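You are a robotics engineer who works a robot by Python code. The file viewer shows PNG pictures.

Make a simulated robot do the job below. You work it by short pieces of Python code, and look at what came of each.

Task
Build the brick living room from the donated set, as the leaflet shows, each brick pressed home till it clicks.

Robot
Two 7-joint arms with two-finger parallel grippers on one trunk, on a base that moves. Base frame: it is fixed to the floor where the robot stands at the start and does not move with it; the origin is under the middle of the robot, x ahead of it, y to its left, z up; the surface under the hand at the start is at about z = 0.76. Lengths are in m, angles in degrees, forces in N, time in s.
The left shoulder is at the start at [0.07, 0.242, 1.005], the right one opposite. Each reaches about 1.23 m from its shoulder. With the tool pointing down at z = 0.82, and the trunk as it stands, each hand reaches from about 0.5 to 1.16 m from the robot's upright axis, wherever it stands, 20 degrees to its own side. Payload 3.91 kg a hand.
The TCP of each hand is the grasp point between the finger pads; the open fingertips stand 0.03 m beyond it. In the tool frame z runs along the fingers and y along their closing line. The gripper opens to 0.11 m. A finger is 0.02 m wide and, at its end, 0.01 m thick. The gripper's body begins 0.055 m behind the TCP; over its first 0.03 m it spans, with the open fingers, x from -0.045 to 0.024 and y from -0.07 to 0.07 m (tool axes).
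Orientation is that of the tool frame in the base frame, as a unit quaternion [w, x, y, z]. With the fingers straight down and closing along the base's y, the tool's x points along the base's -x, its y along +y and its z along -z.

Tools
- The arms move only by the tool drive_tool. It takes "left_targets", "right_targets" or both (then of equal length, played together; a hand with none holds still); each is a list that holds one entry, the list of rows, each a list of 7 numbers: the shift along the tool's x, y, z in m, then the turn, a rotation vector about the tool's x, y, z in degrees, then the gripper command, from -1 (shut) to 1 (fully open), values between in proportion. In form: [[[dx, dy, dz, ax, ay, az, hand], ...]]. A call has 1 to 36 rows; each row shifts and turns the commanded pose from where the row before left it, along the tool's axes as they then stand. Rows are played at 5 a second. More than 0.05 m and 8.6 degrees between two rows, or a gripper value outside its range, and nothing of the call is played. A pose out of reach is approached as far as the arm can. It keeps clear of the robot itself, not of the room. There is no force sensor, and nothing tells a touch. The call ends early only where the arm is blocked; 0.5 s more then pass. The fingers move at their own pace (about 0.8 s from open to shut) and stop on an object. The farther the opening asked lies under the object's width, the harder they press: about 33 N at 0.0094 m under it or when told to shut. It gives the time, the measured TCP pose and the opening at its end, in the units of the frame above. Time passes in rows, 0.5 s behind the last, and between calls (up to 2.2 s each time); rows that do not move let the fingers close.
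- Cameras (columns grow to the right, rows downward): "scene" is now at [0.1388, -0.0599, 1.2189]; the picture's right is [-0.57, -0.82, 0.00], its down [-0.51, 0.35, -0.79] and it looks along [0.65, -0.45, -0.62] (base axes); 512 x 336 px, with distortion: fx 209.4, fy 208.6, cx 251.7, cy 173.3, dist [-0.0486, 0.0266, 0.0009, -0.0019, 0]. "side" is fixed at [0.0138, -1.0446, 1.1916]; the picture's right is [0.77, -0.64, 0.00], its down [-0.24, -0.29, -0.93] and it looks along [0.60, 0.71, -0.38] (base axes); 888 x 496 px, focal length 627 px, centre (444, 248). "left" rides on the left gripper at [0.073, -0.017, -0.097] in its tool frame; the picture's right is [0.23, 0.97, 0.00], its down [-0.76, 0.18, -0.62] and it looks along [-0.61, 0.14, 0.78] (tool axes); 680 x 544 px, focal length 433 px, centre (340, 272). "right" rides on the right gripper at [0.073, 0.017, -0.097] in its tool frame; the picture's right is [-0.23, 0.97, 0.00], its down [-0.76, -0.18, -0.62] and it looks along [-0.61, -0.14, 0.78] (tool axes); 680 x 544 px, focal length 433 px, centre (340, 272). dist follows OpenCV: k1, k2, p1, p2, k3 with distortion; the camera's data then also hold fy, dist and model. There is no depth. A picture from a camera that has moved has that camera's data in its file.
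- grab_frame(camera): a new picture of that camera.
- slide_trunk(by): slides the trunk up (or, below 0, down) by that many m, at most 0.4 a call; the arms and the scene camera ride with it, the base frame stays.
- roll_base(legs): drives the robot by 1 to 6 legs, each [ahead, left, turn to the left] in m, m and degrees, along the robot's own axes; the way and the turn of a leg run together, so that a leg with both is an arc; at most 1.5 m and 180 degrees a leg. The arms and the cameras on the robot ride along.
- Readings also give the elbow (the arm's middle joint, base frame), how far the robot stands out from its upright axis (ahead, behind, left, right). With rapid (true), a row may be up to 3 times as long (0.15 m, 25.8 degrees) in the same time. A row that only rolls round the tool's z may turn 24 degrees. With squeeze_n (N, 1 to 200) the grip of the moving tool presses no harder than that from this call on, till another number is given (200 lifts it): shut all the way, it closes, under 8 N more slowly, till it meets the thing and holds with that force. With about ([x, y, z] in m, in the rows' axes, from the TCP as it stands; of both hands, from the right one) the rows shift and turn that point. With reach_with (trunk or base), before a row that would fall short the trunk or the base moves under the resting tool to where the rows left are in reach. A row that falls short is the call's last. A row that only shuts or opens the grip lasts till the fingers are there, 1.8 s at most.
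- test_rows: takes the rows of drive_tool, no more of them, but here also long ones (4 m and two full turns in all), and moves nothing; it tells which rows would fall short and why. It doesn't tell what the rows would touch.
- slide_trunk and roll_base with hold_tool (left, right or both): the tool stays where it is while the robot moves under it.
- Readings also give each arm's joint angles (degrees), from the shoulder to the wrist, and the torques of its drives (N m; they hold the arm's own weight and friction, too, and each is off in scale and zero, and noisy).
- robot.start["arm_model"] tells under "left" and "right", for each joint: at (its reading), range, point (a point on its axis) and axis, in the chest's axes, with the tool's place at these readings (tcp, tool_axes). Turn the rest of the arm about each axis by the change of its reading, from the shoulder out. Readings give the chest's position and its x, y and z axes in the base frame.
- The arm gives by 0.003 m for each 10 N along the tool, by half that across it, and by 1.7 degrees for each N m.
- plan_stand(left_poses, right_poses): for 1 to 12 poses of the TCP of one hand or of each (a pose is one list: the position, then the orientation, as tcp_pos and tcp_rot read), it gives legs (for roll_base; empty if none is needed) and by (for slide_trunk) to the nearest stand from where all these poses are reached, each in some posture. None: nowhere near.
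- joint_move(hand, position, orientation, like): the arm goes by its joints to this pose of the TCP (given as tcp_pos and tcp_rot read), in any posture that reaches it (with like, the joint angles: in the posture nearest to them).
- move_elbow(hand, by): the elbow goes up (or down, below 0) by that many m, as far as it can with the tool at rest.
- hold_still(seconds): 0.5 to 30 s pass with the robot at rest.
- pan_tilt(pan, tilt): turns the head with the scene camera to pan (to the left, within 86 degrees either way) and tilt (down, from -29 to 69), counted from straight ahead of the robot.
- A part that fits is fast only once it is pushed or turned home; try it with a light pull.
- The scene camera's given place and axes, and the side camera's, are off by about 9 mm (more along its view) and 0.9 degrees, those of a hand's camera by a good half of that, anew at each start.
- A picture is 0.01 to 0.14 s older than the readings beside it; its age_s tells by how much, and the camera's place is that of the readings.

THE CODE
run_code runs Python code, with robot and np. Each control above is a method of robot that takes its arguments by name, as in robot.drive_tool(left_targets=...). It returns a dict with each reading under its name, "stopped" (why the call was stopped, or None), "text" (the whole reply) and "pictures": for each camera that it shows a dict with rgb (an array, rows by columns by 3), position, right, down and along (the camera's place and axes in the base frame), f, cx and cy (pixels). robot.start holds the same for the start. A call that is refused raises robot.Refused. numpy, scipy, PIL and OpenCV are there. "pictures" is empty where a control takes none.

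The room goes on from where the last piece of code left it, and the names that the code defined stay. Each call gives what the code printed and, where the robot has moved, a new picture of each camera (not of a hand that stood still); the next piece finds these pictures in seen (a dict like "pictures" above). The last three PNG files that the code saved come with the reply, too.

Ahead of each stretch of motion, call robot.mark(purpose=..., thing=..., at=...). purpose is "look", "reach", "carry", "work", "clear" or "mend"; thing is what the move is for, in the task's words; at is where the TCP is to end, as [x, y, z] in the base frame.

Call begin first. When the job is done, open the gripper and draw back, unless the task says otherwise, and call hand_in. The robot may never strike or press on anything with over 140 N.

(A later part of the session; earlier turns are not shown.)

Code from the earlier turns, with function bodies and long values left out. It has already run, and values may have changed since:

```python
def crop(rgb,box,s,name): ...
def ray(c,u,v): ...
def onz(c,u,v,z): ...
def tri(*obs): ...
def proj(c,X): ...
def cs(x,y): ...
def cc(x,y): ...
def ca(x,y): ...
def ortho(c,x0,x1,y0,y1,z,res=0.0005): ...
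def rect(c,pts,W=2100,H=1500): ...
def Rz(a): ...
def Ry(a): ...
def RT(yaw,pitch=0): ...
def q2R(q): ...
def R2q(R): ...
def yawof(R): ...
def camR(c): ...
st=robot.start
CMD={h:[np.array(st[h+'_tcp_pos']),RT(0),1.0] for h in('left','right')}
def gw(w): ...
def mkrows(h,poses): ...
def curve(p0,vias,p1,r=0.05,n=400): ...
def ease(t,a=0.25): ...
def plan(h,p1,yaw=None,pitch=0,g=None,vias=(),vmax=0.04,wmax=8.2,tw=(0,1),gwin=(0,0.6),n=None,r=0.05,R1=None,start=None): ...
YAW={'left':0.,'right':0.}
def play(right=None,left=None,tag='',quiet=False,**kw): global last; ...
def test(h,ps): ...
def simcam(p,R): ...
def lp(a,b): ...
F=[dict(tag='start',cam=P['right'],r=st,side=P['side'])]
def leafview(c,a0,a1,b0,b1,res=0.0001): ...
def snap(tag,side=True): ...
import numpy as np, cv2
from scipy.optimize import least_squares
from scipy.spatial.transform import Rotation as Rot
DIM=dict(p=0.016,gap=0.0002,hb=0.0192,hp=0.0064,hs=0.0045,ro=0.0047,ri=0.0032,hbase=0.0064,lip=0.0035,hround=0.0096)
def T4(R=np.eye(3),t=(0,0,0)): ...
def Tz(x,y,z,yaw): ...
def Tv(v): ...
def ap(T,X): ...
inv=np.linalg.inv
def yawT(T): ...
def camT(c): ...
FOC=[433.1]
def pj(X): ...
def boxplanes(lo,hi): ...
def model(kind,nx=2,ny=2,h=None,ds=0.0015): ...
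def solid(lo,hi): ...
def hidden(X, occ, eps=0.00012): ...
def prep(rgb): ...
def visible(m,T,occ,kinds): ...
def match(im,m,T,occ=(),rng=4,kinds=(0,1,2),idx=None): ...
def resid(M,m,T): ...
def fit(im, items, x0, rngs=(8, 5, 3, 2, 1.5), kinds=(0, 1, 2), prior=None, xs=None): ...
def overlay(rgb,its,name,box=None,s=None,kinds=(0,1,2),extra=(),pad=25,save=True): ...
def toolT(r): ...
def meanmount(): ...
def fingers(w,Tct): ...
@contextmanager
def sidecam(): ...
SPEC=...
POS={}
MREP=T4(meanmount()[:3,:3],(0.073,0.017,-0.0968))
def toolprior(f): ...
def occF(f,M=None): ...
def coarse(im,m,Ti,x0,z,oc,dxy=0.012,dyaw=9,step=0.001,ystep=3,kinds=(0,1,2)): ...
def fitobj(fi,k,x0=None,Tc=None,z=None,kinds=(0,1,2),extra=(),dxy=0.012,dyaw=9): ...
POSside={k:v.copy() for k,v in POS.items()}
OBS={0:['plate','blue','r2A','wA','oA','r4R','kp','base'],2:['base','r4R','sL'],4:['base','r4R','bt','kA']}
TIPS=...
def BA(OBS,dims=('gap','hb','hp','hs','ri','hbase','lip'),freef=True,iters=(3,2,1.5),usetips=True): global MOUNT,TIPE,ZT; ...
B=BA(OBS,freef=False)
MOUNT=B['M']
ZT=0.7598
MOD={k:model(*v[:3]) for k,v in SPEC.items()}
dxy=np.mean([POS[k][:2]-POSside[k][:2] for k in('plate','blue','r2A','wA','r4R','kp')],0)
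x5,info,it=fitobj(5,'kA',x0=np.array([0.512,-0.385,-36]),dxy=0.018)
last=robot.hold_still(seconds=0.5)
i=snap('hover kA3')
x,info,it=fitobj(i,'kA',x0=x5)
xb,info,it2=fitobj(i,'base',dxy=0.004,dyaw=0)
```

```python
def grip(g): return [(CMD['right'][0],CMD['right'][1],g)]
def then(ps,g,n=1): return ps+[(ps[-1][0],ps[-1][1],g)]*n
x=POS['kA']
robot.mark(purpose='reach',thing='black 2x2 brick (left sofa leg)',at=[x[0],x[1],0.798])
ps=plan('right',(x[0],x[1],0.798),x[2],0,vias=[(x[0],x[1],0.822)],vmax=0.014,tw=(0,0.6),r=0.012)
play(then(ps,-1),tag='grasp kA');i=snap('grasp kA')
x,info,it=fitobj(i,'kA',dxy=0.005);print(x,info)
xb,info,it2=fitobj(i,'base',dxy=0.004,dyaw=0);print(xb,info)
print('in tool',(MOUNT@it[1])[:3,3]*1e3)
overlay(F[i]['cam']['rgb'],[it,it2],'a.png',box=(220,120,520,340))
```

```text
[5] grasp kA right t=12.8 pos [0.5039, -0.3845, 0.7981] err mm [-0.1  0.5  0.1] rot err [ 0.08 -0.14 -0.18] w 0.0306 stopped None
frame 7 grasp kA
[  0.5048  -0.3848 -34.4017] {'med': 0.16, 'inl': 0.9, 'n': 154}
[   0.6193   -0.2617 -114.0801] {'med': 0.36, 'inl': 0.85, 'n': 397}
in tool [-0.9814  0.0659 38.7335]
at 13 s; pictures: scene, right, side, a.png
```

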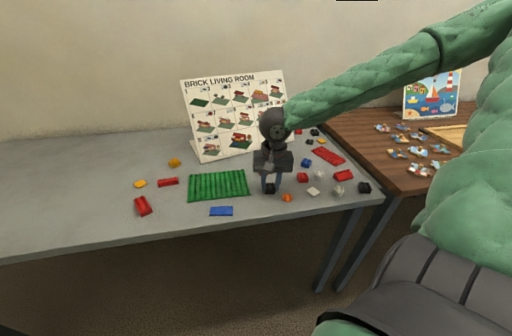

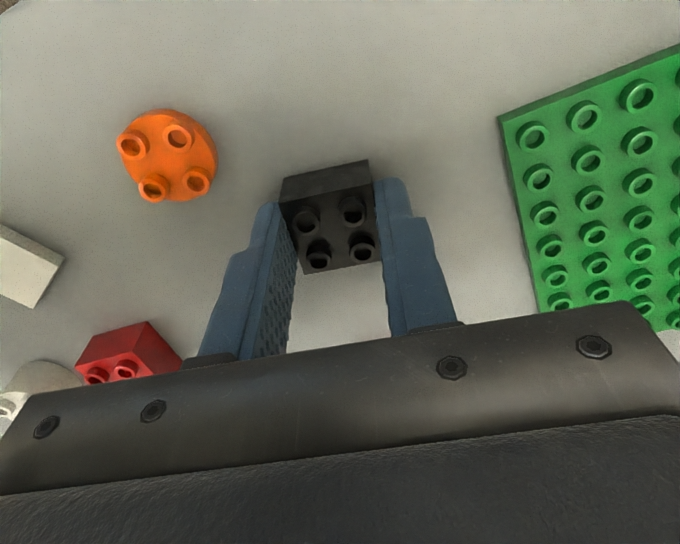

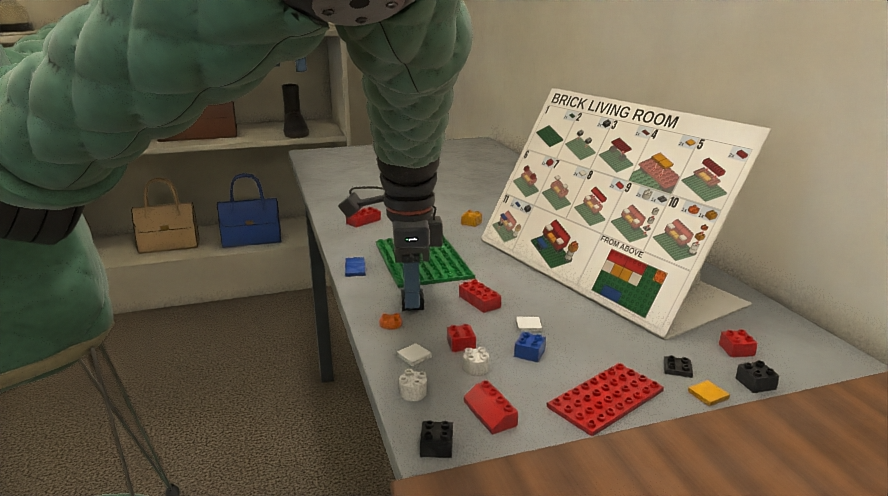

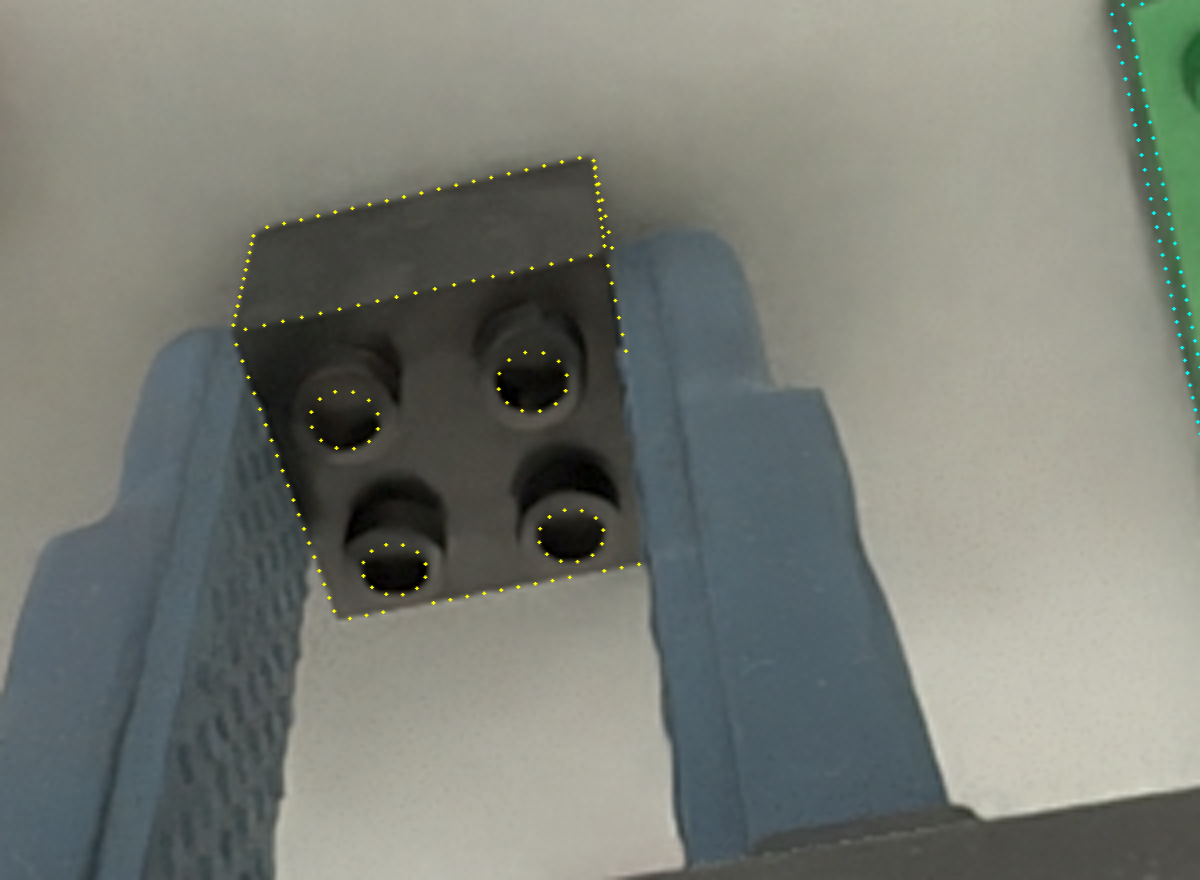

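```python
PLACED={}
def TB(): return Tz(POS['base'][0],POS['base'][1],ZT,POS['base'][2])
def statics(): return [(MOD['base'],TB())]+[(MOD[k],TB()@T) for k,T in PLACED.items()]
def slot(cx,cy,z,yaw=0): return Tz((cx-6)*0.016,(cy-4)*0.016,z,yaw)
def getim(fi):
    f=F[fi]
    if 'im' not in f:f['im']=prep(f['cam']['rgb'])
    return f['im']
def locate(fi,held=None,extra=(),kinds=(0,1,2),docoarse=True,zs=1.0):
    # tool pose from the baseplate and the bricks on it
    f=F[fi];im=getim(fi);pri=toolprior(f);oc=occF(f)
    if held is not None:oc=oc+[(MOD[held[0]],inv(MOUNT)@held[1])]
    W=statics()+list(extra)
    def tool(x): return T4(Rot.from_rotvec(x[3:]*1e-3).as_matrix()@pri[:3,:3],pri[:3,3]+x[:3]*1e-3)
    def items(x,full):
        Ti=inv(tool(x)@MOUNT);L_=[(m,Ti@T) for m,T in W]
        return [(m,T,oc+L_[:j]+L_[j+1:] if full else None) for j,(m,T) in enumerate(L_)]
    x,info=fit(im,items,np.zeros(6),rngs=(6,4,2.5,1.5,1.5),kinds=kinds,prior=lambda x:np.r_[x[:2]/8,x[2]/(3*zs),x[3:5]/7,x[5]/40].repeat(9)/1.0,xs=[1,1,1,5,5,5])
    f['tool']=tool(x);info['dpri']=np.round(x[:3],1).tolist()+np.round(x[3:]*0.0573,2).tolist()
    return f['tool'],info,items(x,True)
def inhand(fi,k,G,sig=(1.5,0.6,0.7,0.5,1.0,0.7),kinds=(0,1,2),rngs=(5,3,2,1.5),extra=()):
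    # G: brick in the tool frame; offsets about the tool's axes (mm, deg)
    f=F[fi];im=getim(fi);oc=occF(f)+list(extra);Mi=inv(MOUNT)
    def g(x): return T4(Rot.from_rotvec(x[3:],degrees=True).as_matrix()@G[:3,:3],G[:3,3]+x[:3]*1e-3)
    x,info=fit(im,lambda x,_:[(MOD[k],Mi@g(x),oc)],np.zeros(6),rngs=rngs,kinds=kinds,prior=lambda x:(x/np.array(sig)/3).repeat(9),xs=[1]*6)
    info['d']=np.round(x,2).tolist()
    return g(x),info,(MOD[k],Mi@g(x),oc)
def offs(tool,G,Tslot):
    E=inv(TB()@Tslot)@tool@G
    return np.r_[E[:3,3]*1e3,Rot.from_matrix(E[:3,:3]).as_rotvec(degrees=True)]
def toolfor(Tslot,G,dz=0):
    T=TB()@Tslot@inv(G);y=yawof(T[:3,:3]);y=y+360*np.round((YAW['right']-y)/360)
    R=RT(y);return (TB()@Tslot)[:3,3]-R@G[:3,3]+[0,0,dz],y
tool,info,its=locate(7);print(info)
x,info,it=fitobj(7,'kA',dxy=0);G=MOUNT@it[1];print(G[:3,3]*1e3,info)
G2,info,it=inhand(7,'kA',G);print(info)
H0=DIM['hbase'];HB=DIM['hb'];HP=DIM['hp']
SL=slot(1,6,H0,90)
p,y=toolfor(SL,G,0.0045+0.007);print(p,y)
robot.mark(purpose='carry',thing='black 2x2 brick (left sofa leg)',at=(p-[0,0,0.0115]).tolist())
p0=CMD['right'][0]
play(plan('right',p,y,vias=[(p0[0],p0[1],0.845),(p[0],p[1],0.845)],vmax=0.035,r=0.04),tag='over slot');i=snap('over slot kA')
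G,info,it=inhand(i,'kA',G);print('inhand',G[:3,3]*1e3,info)
tool,info,its=locate(i,('kA',G));print('loc',info,'tool-cmd',(tool[:3,3]-CMD['right'][0])*1e3)
print('offset',offs(tool,G,SL))
overlay(F[i]['cam']['rgb'],[it]+its,'a.png',box=(100,20,520,360))
```

```text
{'med': 0.23, 'inl': 0.87, 'n': 399, 'dpri': [-1.0, -0.6, 0.5, 0.03, -0.03, -0.01]}
[-1.2909 -0.066  39.2742] {'med': 0.21, 'inl': 0.87, 'n': 156}
{'med': 0.16, 'inl': 0.89, 'n': 154, 'd': [0.24, 0.11, -0.36, -0.11, 0.14, -0.06]}
[ 0.6794 -0.2017  0.8167] -24.196727801657083
[6] over slot right t=16.3 pos [0.6792, -0.2025, 0.8176] err mm [-0.2 -0.8  0.9] rot err [-0.02 -0.11 -0.18] w 0.0306 stopped None
frame 8 over slot kA
inhand [-1.2937 -0.1631 39.2325] {'med': 0.24, 'inl': 0.89, 'n': 157, 'd': [-0.0, -0.1, -0.04, 0.15, 0.11, -0.2]}
loc {'med': 0.27, 'inl': 0.85, 'n': 798, 'dpri': [-0.5, 0.7, 0.0, 0.04, 0.05, -0.1]} tool-cmd [-0.8241 -0.1115  0.77  ]
offset [-0.7012 -0.492  12.3116 -0.1917  0.1562 -0.0465]
at 16 s; pictures: scene, right, side, a.png
```

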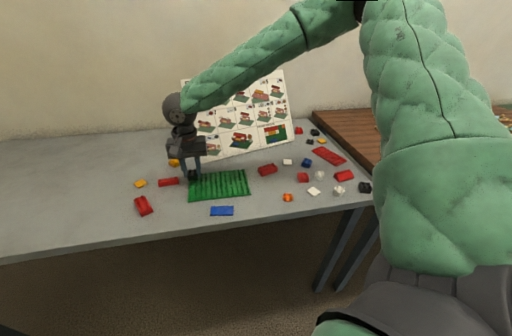

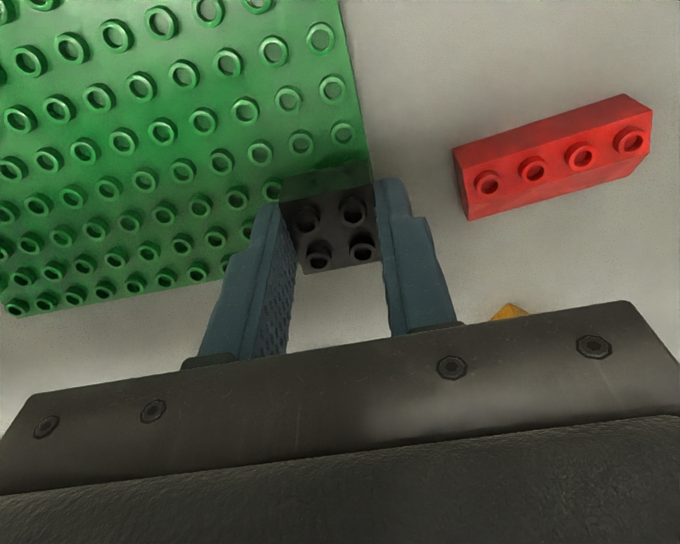

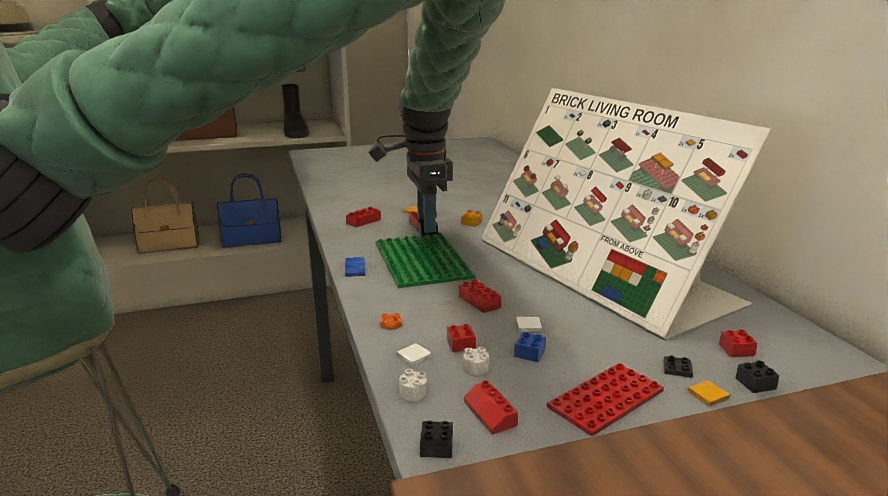

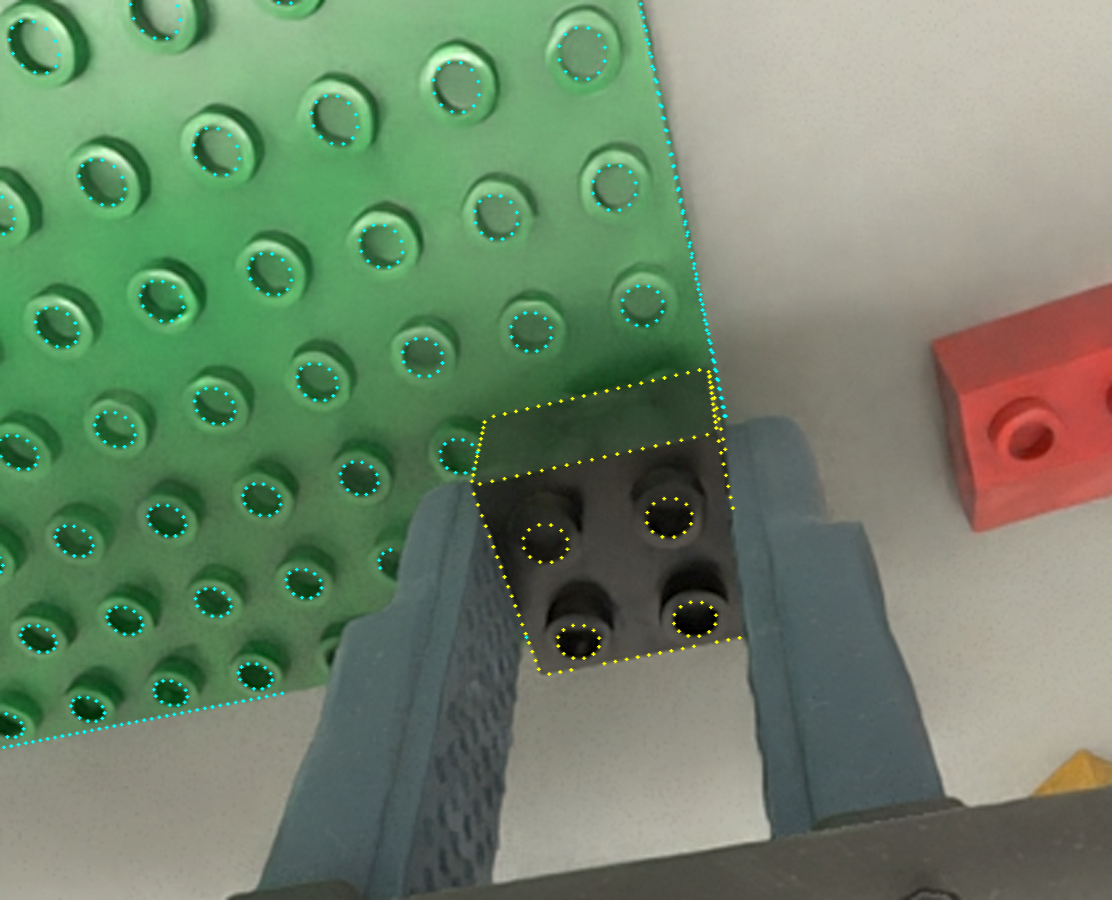

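```python
def corrected(tool,G,Tslot,dz):
    # command that brings the held brick onto the slot, dz above it
    W=TB()@Tslot;Bk=tool@G;dy=(yawT(W)-yawT(Bk)+180)%360-180
    c=Bk[:3,3];pt=c+Rz(dy)@(tool[:3,3]-c)+(W[:3,3]-c)+[0,0,dz]
    return CMD['right'][0]+(pt-tool[:3,3]),YAW['right']+dy
def look(tag,k,Tslot,show='a.png',box=(200,100,500,340),**kw):
    global G,tool
    i=snap(tag)
    G,info,it=inhand(i,k,G,**kw);print('  inhand',np.round(G[:3,3]*1e3,2),info)
    tool,info,its=locate(i,(k,G));print('  loc',info,'tool-cmd',np.round((tool[:3,3]-CMD['right'][0])*1e3,2))
    o=offs(tool,G,Tslot);print('  offset',np.round(o,2),'torques',last['right_joint torques'])
    if show:overlay(F[i]['cam']['rgb'],[it]+its,show,box=box)
    return o
print(last['right_joint torques'],last['right_joint angles'])
p,y=corrected(tool,G,SL,0.0)
robot.mark(purpose='work',thing='press black 2x2 brick home',at=p.tolist())
play(plan('right',p,y,vias=[p+[0,0,0.008]],vmax=0.004,r=0.003,tw=(0,0.5)),tag='seat')
o=look('seat kA','kA',SL)
```

```text
[39.99, 9.91, 14.76, -6.29, 0.03, 0.49, 0.1] [-50.3, 141.3, 40.7, 118.0, 109.1, -58.4, 85.1]
[7] seat right t=17.4 pos [0.6788, -0.2011, 0.8087] err mm [-1.5  0.4  4.3] rot err [-0.12 -0.56 -0.2 ] w 0.0306 stopped None
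frame 9 seat kA
  inhand [-1.19 -0.08 39.07] {'med': 0.27, 'inl': 0.8, 'n': 157, 'd': [0.11, 0.08, -0.16, -0.07, 0.12, 0.06]}
  loc {'med': 0.29, 'inl': 0.82, 'n': 753, 'dpri': [-0.5, -0.4, 0.8, -0.04, 0.07, -0.12]} tool-cmd [-1.53  0.18  4.25]
  offset [-0.69  0.03  3.65 -0.17  0.01 -0.07] torques [34.68, 10.49, 10.73, -3.28, 0.37, 0.52, 0.03]
at 17 s; pictures: scene, right, side, a.png
```

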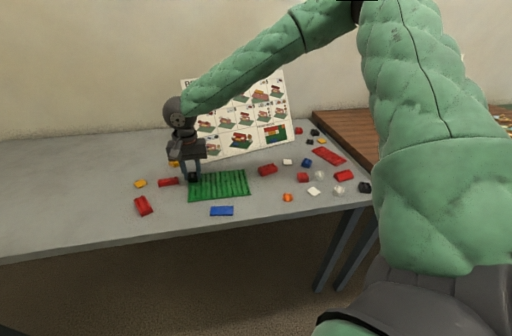

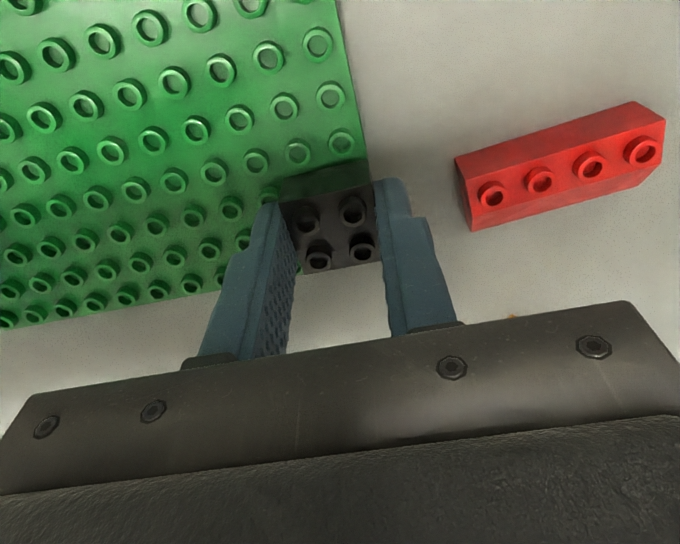

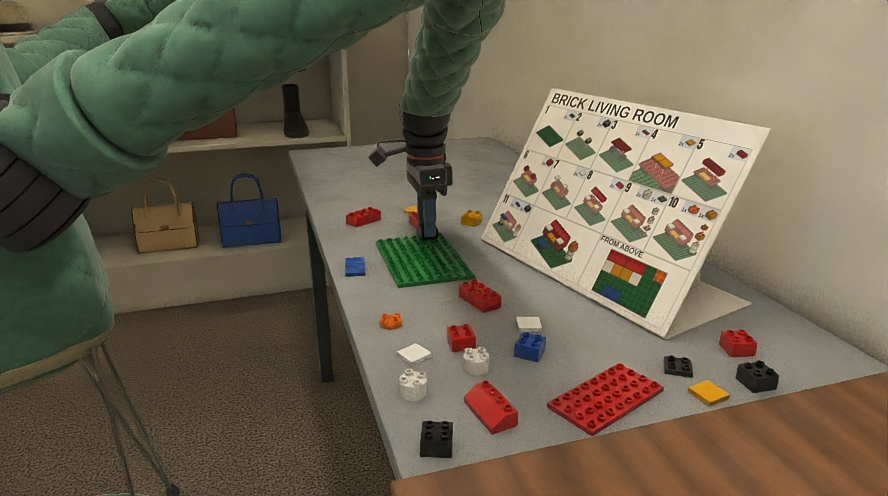

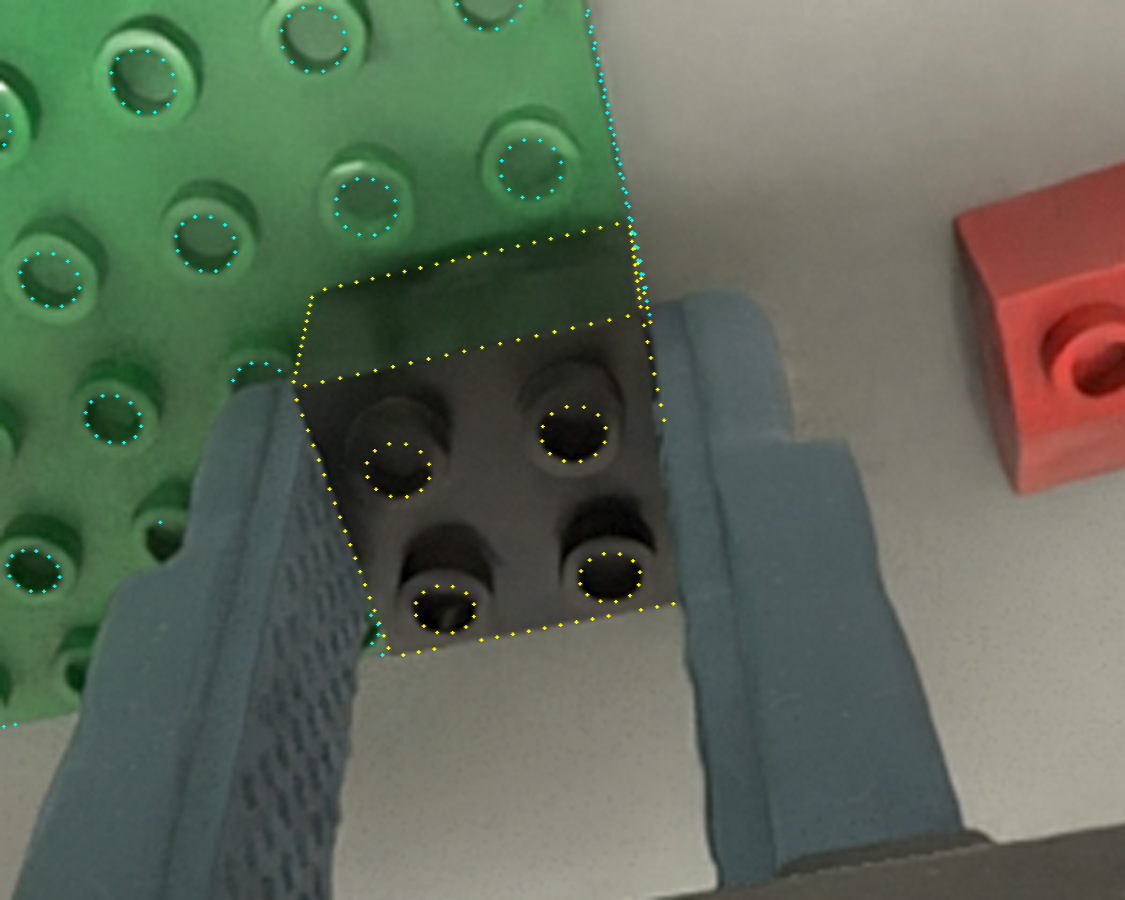

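```python
W=TB()@SL
p=CMD['right'][0]+W[:3,:3]@np.array([0.0007,0,0])+[0,0,-0.004]
play(plan('right',p,n=3),tag='press')
o=look('press kA','kA',SL)
```

```text
[8] press right t=18.1 pos [0.6788, -0.201, 0.8087] err mm [-2.1  0.8  8.3] rot err [-0.1  -0.45 -0.2 ] w 0.0306 stopped None
frame 10 press kA
  inhand [-1.16 -0.06 39.06] {'med': 0.31, 'inl': 0.83, 'n': 155, 'd': [0.02, 0.02, -0.01, -0.09, 0.1, 0.19]}
  loc {'med': 0.3, 'inl': 0.82, 'n': 753, 'dpri': [-0.6, -0.3, 1.7, -0.06, 0.02, -0.11]} tool-cmd [-2.15  0.57  8.31]
  offset [-0.74  0.14  3.72 -0.09  0.1  -0.25] torques [28.69, 12.29, 7.63, -4.95, -0.38, 1.16, 0.05]
at 18 s; pictures: scene, side, a.png
```

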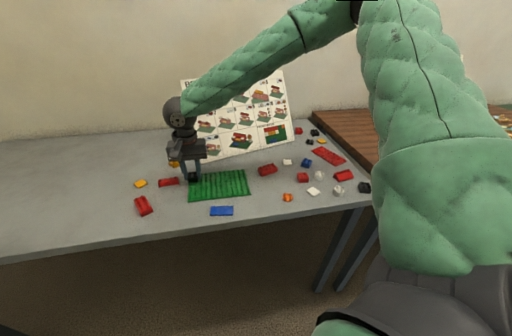

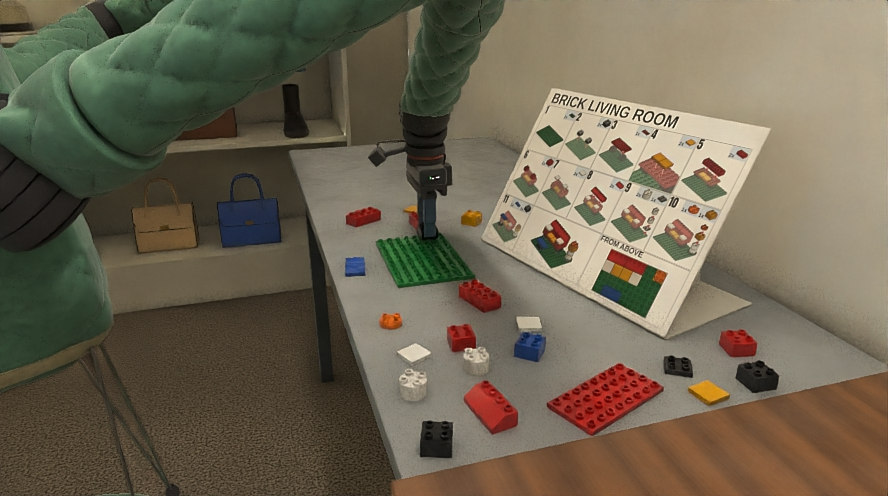

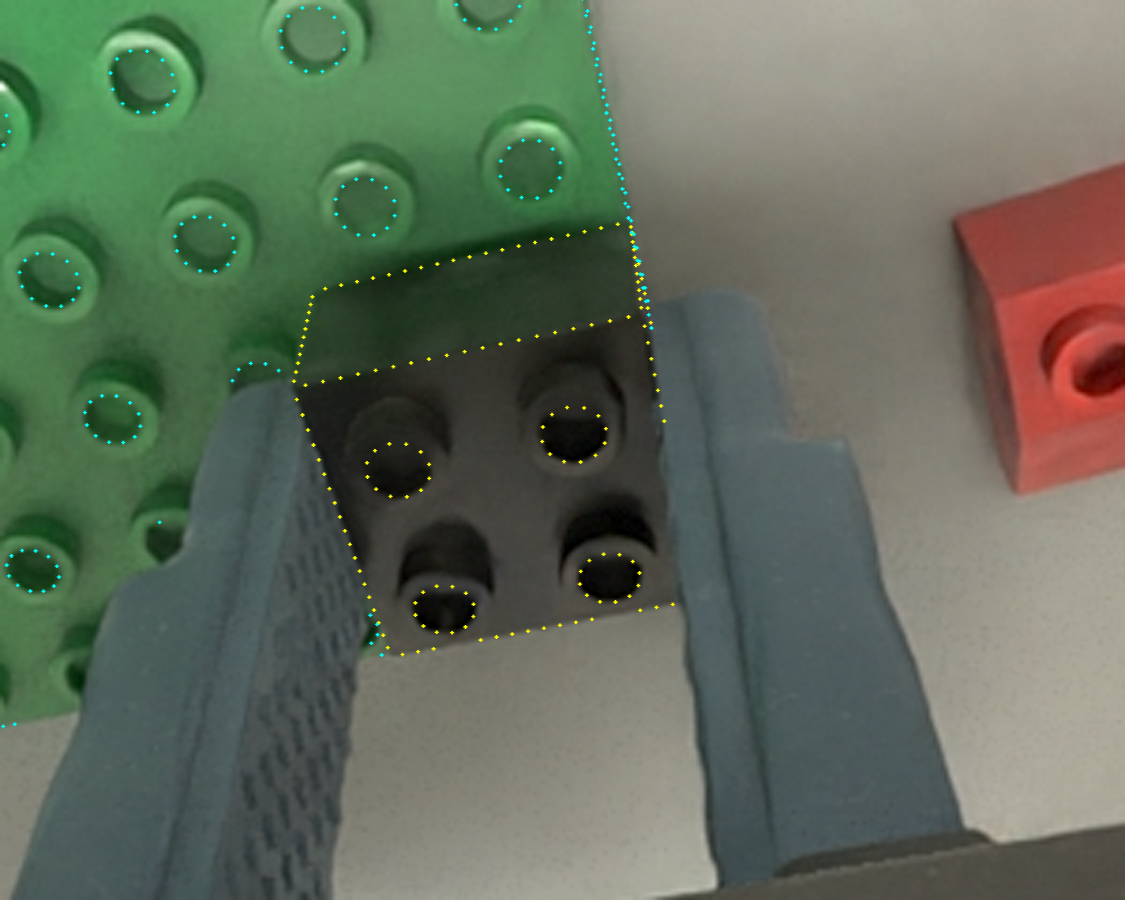

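```python
p=CMD['right'][0]+[0,0,-0.004]
play(plan('right',p,n=3),tag='press')
o=look('press kA','kA',SL)
```

```text
[9] press right t=19.2 pos [0.6798, -0.2005, 0.8085] err mm [-1.1  1.3 12.1] rot err [-0.21 -0.42 -0.2 ] w 0.0306 stopped None
frame 11 press kA
  inhand [-1.16 -0.13 39.04] {'med': 0.22, 'inl': 0.83, 'n': 158, 'd': [0.0, -0.06, -0.02, -0.0, -0.1, -0.03]}
  loc {'med': 0.3, 'inl': 0.81, 'n': 751, 'dpri': [-1.6, -0.0, 2.4, -0.07, -0.02, -0.11]} tool-cmd [-2.13  0.59 12.13]
  offset [-0.69  0.03  3.56 -0.2  -0.05 -0.23] torques [24.29, 10.73, 5.1, -5.14, -0.71, 1.77, 0.21]
at 19 s; pictures: scene, side, a.png
```

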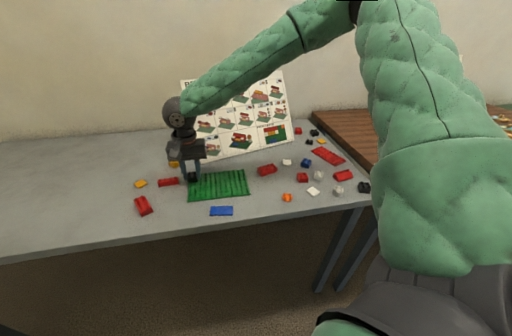

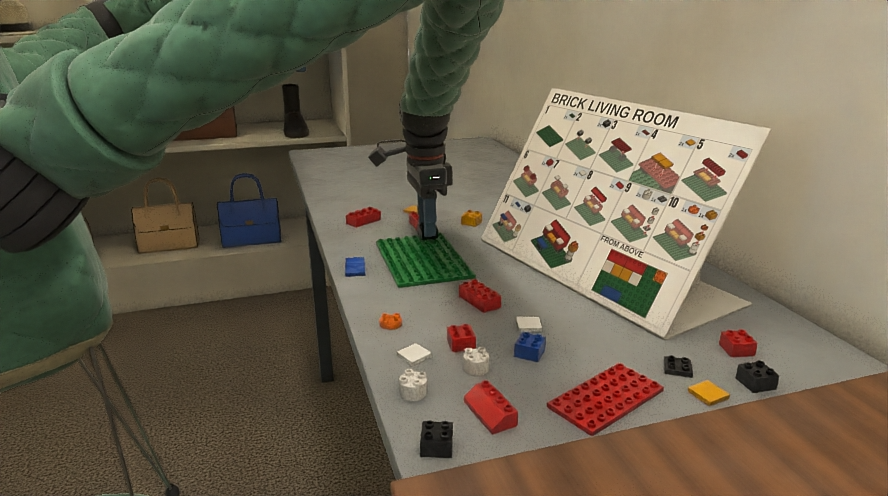

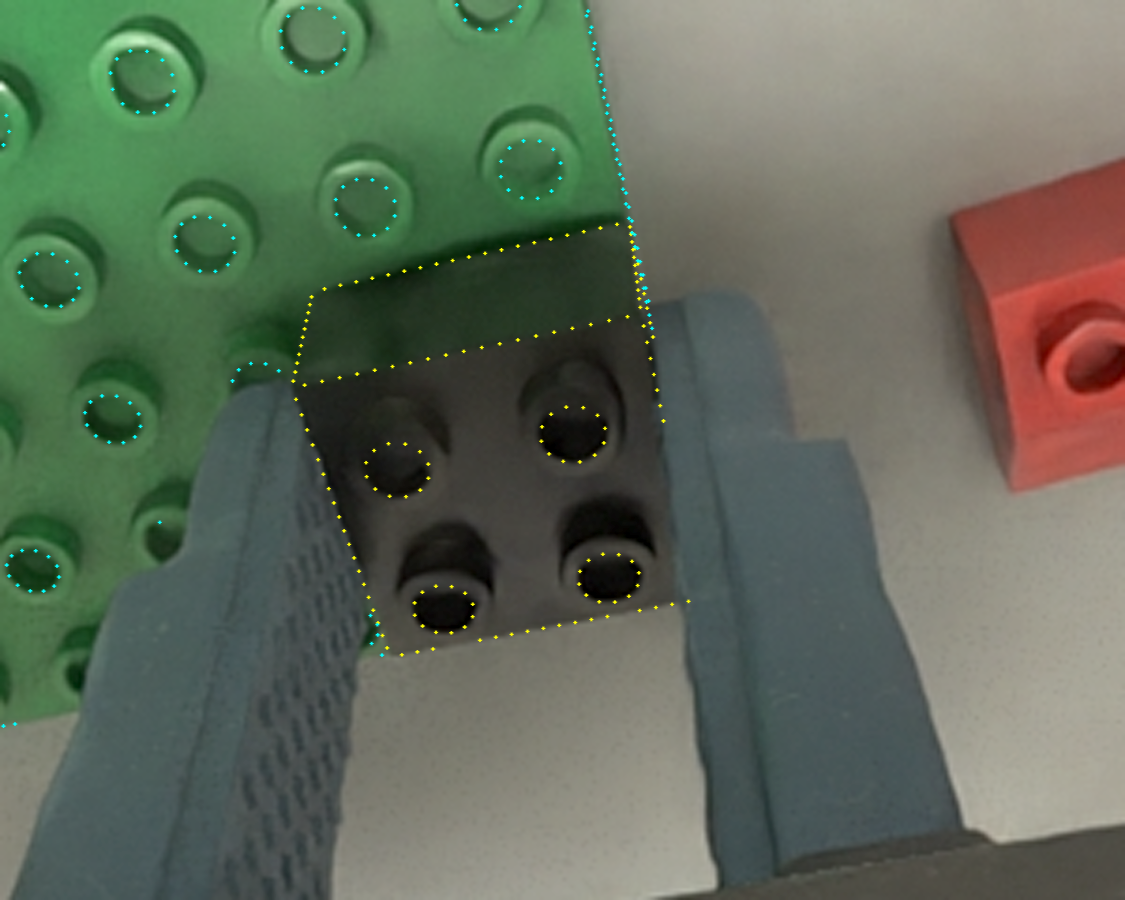

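```python
AM=st['arm_model']['right']
def jac(r):
    q=np.array(r['right_joint angles'])-AM['at'];Pn=np.array(AM['point'],float);Ax=np.array(AM['axis'],float);tcp=np.array(AM['tcp'],float);ta=np.array(AM['tool_axes'],float)
    for j in range(7):
        Rj=Rot.from_rotvec(Ax[j]/np.linalg.norm(Ax[j])*np.radians(q[j])).as_matrix();o=Pn[j].copy()
        Pn[j+1:]=(Pn[j+1:]-o)@Rj.T+o;Ax[j+1:]=Ax[j+1:]@Rj.T;tcp=Rj@(tcp-o)+o;ta=ta@Rj.T
    Cx=np.array(r['chest axes']).T;o=np.array(r['chest position'])
    Pn=Pn@Cx.T+o;Ax=Ax@Cx.T;tcp=Cx@tcp+o;ta=ta@Cx.T
    c=tcp+ta[2]*0.035
    return np.cross(Ax,c-Pn),tcp,Pn
def force(r,r0):
    J,_,_=jac(r);d=np.array(r['right_joint torques'])-r0['right_joint torques'];w=1/np.array([1,1,0.8,0.8,0.25,0.25,0.2])
    f=np.linalg.lstsq(J*w[:,None],d*w,rcond=None)[0]
    return f,d-J@f
for i in range(8,12):
    r=F[i]['r'];print(i,r['chest position'],r['chest axes'][2],jac(r)[1],force(r,F[8]['r']))
    x,info,it=fitobj(i,'sL',dxy=0.003,dyaw=0);print('   slope',x,info)
print(last['text'])
crop(F[11]['side']['rgb'],(380,195,480,265),12,'a.png')
```

```text
8 [0.0084, 0.0011, 1.0027] [0.0089, 0.0007, 1.0] [ 0.6717 -0.1981  0.8226] (array([0., 0., 0.]), array([0., 0., 0., 0., 0., 0., 0.]))
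   slope [ 0.7205 -0.1313 71.9821] {'med': 0.24, 'inl': 0.93, 'n': 297}
9 [0.0085, 0.0003, 1.0038] [0.0083, 0.0007, 1.0] [ 0.6727 -0.198   0.8148] (array([-1.7905,  0.7007, -9.2153]), array([ 0.6417,  0.0429, -0.4735,  0.3786, -0.0497,  0.0877, -0.07  ]))
   slope [ 0.7202 -0.1316 71.9865] {'med': 0.23, 'inl': 0.93, 'n': 297}
10 [0.0064, 0.0014, 1.004] [0.0071, 0.001, 1.0] [ 0.6722 -0.1969  0.8153] (array([  3.7329,   1.7451, -20.4972]), array([ 0.2287,  1.3635, -0.2218, -0.1435, -0.0131, -0.075 , -0.0498]))
   slope [ 0.7203 -0.1315 71.9244] {'med': 0.2, 'inl': 0.94, 'n': 297}
11 [0.0058, -0.0005, 1.003] [0.006, 0.0009, 1.0] [ 0.6736 -0.1986  0.8144] (array([  6.7618,   2.4263, -28.6411]), array([ 0.1224, -0.5548, -0.1645, -0.0631,  0.0704,  0.0665,  0.1103]))
   slope [ 0.7195 -0.1319 71.9298] {'med': 0.24, 'inl': 0.94, 'n': 297}
clock: 19.2
left_tcp_pos: [0.6609, 0.2526, 1.0597]
left_tcp_rot: [-0.001, 0.0, 1.0, 0.0]
left_gripper_width: 0.1101
left_joint angles: [107.9, 54.2, -83.3, 113.4, 108.3, -104.9, 62.2]
left_joint torques: [32.74, -1.61, 16.7, -3.12, 0.25, 1.02, 1.36]
left_elbow: [0.3961, 0.6599, 1.1138]
right_tcp_pos: [0.6798, -0.2005, 0.8085]
right_tcp_rot: [0.004, 0.211, 0.978, -0.001]
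right_gripper_width: 0.0306
right_joint angles: [-51.2, 141.9, 40.4, 117.5, 108.4, -57.6, 85.4]
right_joint torques: [24.29, 10.73, 5.1, -5.14, -0.71, 1.77, 0.21]
right_elbow: [0.4308, -0.5574, 1.2594]
right joints allow a turn about the tool's z of: [90.0, -260.0]
trunk travel left (down, up): [-0.45, 0.49]
robot x, y, heading: [-0.0015, -0.0033, 0.0]
stands out: [0.743, 0.27, 0.746, 0.652]
chest position: [0.0058, -0.0005, 1.003]
chest axes: [[1.0, -0.0003, -0.006], [0.0003, 1.0, -0.0009], [0.006, 0.0009, 1.0]]
head pan, tilt: [-34.5, 37.6]
at 19 s; pictures: a.png
```

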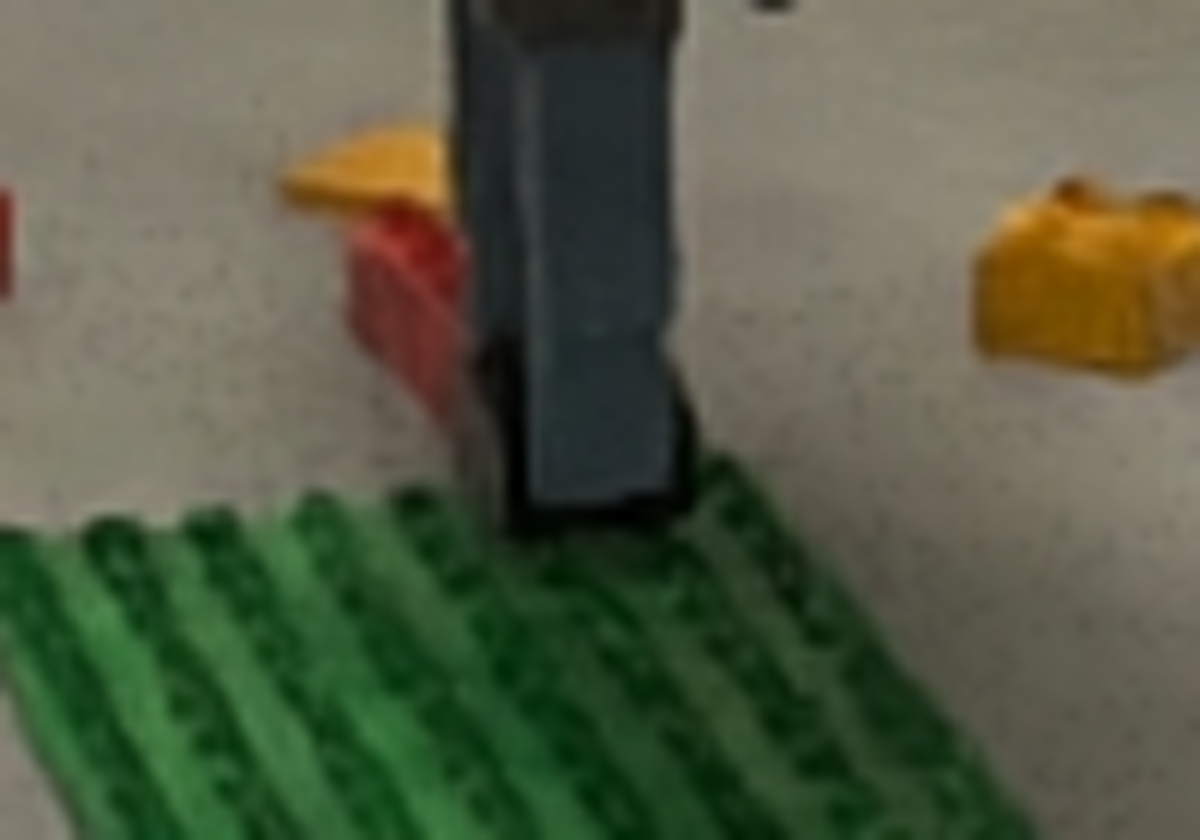

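```python
x,info,it=fitobj(7,'or',x0=np.array([0.446,-0.408,0]),dxy=0.005,dyaw=45);print('or',x,info);POS['or']=x
POS['kA']=fitobj(6,'kA',dxy=0.003)[0]
SPEC['kA7']=SPEC['kA'];MOD['kA7']=MOD['kA'];POS['kA7']=fitobj(7,'kA',dxy=0.003)[0]
POS['wB']=fitobj(6,'wB',dxy=0.008)[0]
F[8]['occ']=[(MOD['kA'],inv(MOUNT)@G)]
OBS={0:['plate','blue','r2A','wA','oA','r4R','kp','base'],2:['base','r4R','sL'],4:['base','r4R','bt'],6:['base','kA','or','wB'],7:['base','kA7','or'],8:['base','sL']}
TIPS+= [((0.01,-0.0153),(220+240/4-.5,120+328/4-.5))][:0]
B=BA(OBS,dims=('gap','hb','hp','hs','ri','hbase','lip','hround'),freef=True);FOC[0]=433.1
B=BA(OBS,dims=('gap','hb','hp','hs','ri','hbase','lip','hround','p'),freef=False)
Gk=inv(B['tl'][7])@Tz(*B['ps']['kA7'][:2],B['z'],B['ps']['kA7'][2]);print(Gk[:3,3]*1e3)
```

```text
or [  0.4475  -0.4063 -37.7013] {'med': 0.58, 'inl': 0.48, 'n': 121}
mount d [  1.8843   1.2735 -12.8504] [ 0.3809  0.0261 -0.0408] sd [0.2513 0.6633 1.264  1.2279 1.4945 1.4535]
f 433.7635225542407 0.8171439007648826 z 0.7594961040325524 1.342992748190837 tips e,dz [1.0942 0.147 ] [0.2915 0.9839] tipres [ 0.1529  0.1225  0.1342 -0.2241 -0.0951 -0.0406 -0.2671 -0.5434  0.3618  1.5052  0.0736  0.2929]
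{'gap': (np.float64(0.55), np.float64(0.04)), 'hb': (np.float64(18.83), np.float64(0.1)), 'hp': (np.float64(6.02), np.float64(0.17)), 'hs': (np.float64(4.37), np.float64(0.05)), 'ri': (np.float64(2.89), np.float64(0.01)), 'hbase': (np.float64(6.03), np.float64(0.1)), 'lip': (np.float64(6.74), np.float64(0.16)), 'hround': (np.float64(5.74), np.float64(0.21))}
0 tool-prior [ 0.3925  0.1494 -0.5776] tool-cmd [ 0.1907  0.4317 -1.0113] [ 0.0225  0.0038 -0.0902]
2 tool-prior [0.0747 0.0043 0.6223] tool-cmd [-0.1612  1.1283  2.9973] [-0.0426  0.1792 -0.0399]
4 tool-prior [ 0.0911 -0.072   0.0522] tool-cmd [-0.8191 -1.6127 -0.5776] [-0.0034  0.0643 -0.315 ]
6 tool-prior [-0.1505 -0.0988  0.2924] tool-cmd [-0.2497 -0.7535 -0.057 ] [ 0.0483  0.1041 -0.1506]
7 tool-prior [-0.3271 -0.5516 -0.0101] tool-cmd [-0.397   0.1308  0.5225] [ 0.0582 -0.1389 -0.1224]
8 tool-prior [-0.0806  0.5687 -0.3792] tool-cmd [-0.441  -0.2334  0.3442] [ 0.0095 -0.0226 -0.2025]
mount d [  1.8942   1.2785 -12.6049] [ 0.3851  0.0225 -0.037 ] sd [0.2506 0.6631 1.2256 1.2216 1.4908 1.4509]
f 433.1 4.999999999991066 z 0.7594873649254738 1.4019464943621909 tips e,dz [1.0927 0.1519] [0.2924 0.9839] tipres [ 0.1705  0.1544  0.1456 -0.2601 -0.0933 -0.0209 -0.2768 -0.5569  0.3795  1.5171  0.0702  0.2896]
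{'gap': (np.float64(0.55), np.float64(0.04)), 'hb': (np.float64(18.84), np.float64(0.11)), 'hp': (np.float64(6.03), np.float64(0.17)), 'hs': (np.float64(4.37), np.float64(0.05)), 'ri': (np.float64(2.89), np.float64(0.01)), 'hbase': (np.float64(6.03), np.float64(0.1)), 'lip': (np.float64(6.75), np.float64(0.16)), 'hround': (np.float64(5.75), np.float64(0.21)), 'p': (np.float64(16.0), np.float64(0.04))}
0 tool-prior [ 0.4488  0.0532 -0.6533] tool-cmd [ 0.2469  0.3355 -1.087 ] [ 0.0205  0.0045 -0.0994]
2 tool-prior [0.1191 0.0078 0.5727] tool-cmd [-0.1168  1.1317  2.9476] [-0.0504  0.1634 -0.0381]
4 tool-prior [ 0.1092 -0.0536  0.0308] tool-cmd [-0.801  -1.5943 -0.599 ] [-0.0009  0.0677 -0.3152]
6 tool-prior [-0.1917 -0.0916  0.326 ] tool-cmd [-0.2909 -0.7463 -0.0234] [ 0.0495  0.112  -0.1567]
7 tool-prior [-0.3998 -0.5304  0.0516] tool-cmd [-0.4697  0.1519  0.5843] [ 0.0584 -0.1325 -0.1304]
8 tool-prior [-0.0855  0.6146 -0.3278] tool-cmd [-0.4459 -0.1874  0.3956] [ 0.0215 -0.0267 -0.188 ]
[-1.2169 -0.0894 39.0985]
at 19 s; pictures: none, as the robot has not moved
```

```python
B=BA(OBS,dims=('gap','hb','hp','hs','ri','hbase','lip','hround'),freef=False)
MOUNT=B['M'];ZT=B['z'];DIM.update(B['dims']);DIM.update(hround=0.006,hp=0.00605,lip=0.0066)
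MOD={k:model(*v[:3]) for k,v in SPEC.items()}
for k,v in B['ps'].items():POS[k]=v
H0=DIM['hbase'];HB=DIM['hb'];HP=DIM['hp'];SL=slot(1,6,H0,90)
G=inv(B['tl'][7])@Tz(*B['ps']['kA7'][:2],B['z'],B['ps']['kA7'][2])
for i in(8,9,10,11):
    Gi,info,it=inhand(i,'kA',G);t_,info2,its=locate(i,('kA',Gi));print(i,Gi[:3,3]*1e3,info,t_[:3,3],offs(t_,Gi,SL))
G=Gi
W=TB()@SL
p=np.array([*t_[:2,3],0.8097])+[0.0008,0.0003,0]+W[:3,:3]@np.array([0.0009,0,0])+[0.0006,0,0]
print(p,CMD['right'][0])
robot.mark(purpose='work',thing='line the black 2x2 brick up with the studs',at=p.tolist())
play(plan('right',p,YAW['right']+0.1,n=3),tag='ease')
o=look('ease kA','kA',SL)
```

```text
mount d [  1.8937   1.2799 -12.5988] [ 0.3858  0.0225 -0.037 ] sd [0.2505 0.6631 1.2236 1.2199 1.4907 1.451 ]
f 433.1 4.999999999990385 z 0.7595233075385098 1.3420375936367328 tips e,dz [1.0908 0.1508] [0.2915 0.9839] tipres [ 0.1683  0.1541  0.1486 -0.2615 -0.0902 -0.0223 -0.2795 -0.5571  0.3792  1.5184  0.0714  0.2907]
{'gap': (np.float64(0.55), np.float64(0.04)), 'hb': (np.float64(18.84), np.float64(0.09)), 'hp': (np.float64(6.03), np.float64(0.17)), 'hs': (np.float64(4.37), np.float64(0.05)), 'ri': (np.float64(2.89), np.float64(0.01)), 'hbase': (np.float64(6.03), np.float64(0.1)), 'lip': (np.float64(6.75), np.float64(0.16)), 'hround': (np.float64(5.75), np.float64(0.21))}
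0 tool-prior [ 0.4619  0.0862 -0.6728] tool-cmd [ 0.26    0.3685 -1.1064] [ 0.0222  0.0049 -0.0987]
2 tool-prior [ 0.1125 -0.0017  0.5578] tool-cmd [-0.1234  1.1222  2.9327] [-0.051   0.1638 -0.0383]
4 tool-prior [ 0.1198 -0.0552  0.0358] tool-cmd [-0.7904 -1.5959 -0.594 ] [-0.001   0.0673 -0.316 ]
6 tool-prior [-0.186  -0.0901  0.3348] tool-cmd [-0.2852 -0.7448 -0.0146] [ 0.0487  0.1119 -0.1568]
7 tool-prior [-0.3943 -0.5239  0.0656] tool-cmd [-0.4642  0.1585  0.5983] [ 0.0585 -0.132  -0.1302]
8 tool-prior [-0.1139  0.5848 -0.3211] tool-cmd [-0.4743 -0.2173  0.4023] [ 0.0213 -0.0268 -0.1879]
8 [-1.1301 -0.1499 38.8898] {'med': 0.25, 'inl': 0.86, 'n': 160, 'd': [0.08, -0.06, -0.19, 0.17, 0.12, -0.15]} [ 0.6789 -0.2019  0.8172] [-0.995  -0.4885 12.7638 -0.2192  0.1669 -0.0462]
9 [-1.0496 -0.0478 38.7732] {'med': 0.27, 'inl': 0.82, 'n': 158, 'd': [0.16, 0.04, -0.3, -0.05, 0.27, -0.08]} [ 0.6791 -0.2014  0.8085] [-1.0018  0.1625  4.2287 -0.0127  0.1062 -0.0965]
10 [-1.088  -0.0602 38.8202] {'med': 0.3, 'inl': 0.84, 'n': 159, 'd': [0.12, 0.03, -0.26, -0.07, 0.26, 0.14]} [ 0.6791 -0.2013  0.8085] [-0.9617  0.1815  4.1436 -0.0222  0.0589 -0.297 ]
11 [-1.0073 -0.0985 38.7149] {'med': 0.21, 'inl': 0.83, 'n': 159, 'd': [0.2, -0.01, -0.36, -0.02, 0.22, 0.06]} [ 0.6791 -0.2012  0.8086] [-1.0735  0.2503  4.3535 -0.1265  0.0124 -0.2244]
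[ 0.6814 -0.2013  0.8097] [ 0.6809 -0.2018  0.7964]
[10] ease right t=20.3 pos [0.682, -0.2008, 0.8111] err mm [0.6 0.5 1.4] rot err [-0.02 -0.11  0.04] w 0.0306 stopped None
frame 12 ease kA
  inhand [-0.89 -0.   38.55] {'med': 0.29, 'inl': 0.79, 'n': 156, 'd': [0.11, 0.1, -0.17, -0.08, 0.13, 0.04]}
  loc {'med': 0.26, 'inl': 0.88, 'n': 758, 'dpri': [-2.2, -0.5, -1.6, 0.09, 0.04, -0.13]} tool-cmd [-2.02 -0.66 -0.34]
  offset [-0.91 -0.18  5.27  0.02  0.46 -0.02] torques [39.71, 9.23, 14.51, -7.23, 0.13, 0.25, 0.24]
at 20 s; pictures: scene, side, a.png
```

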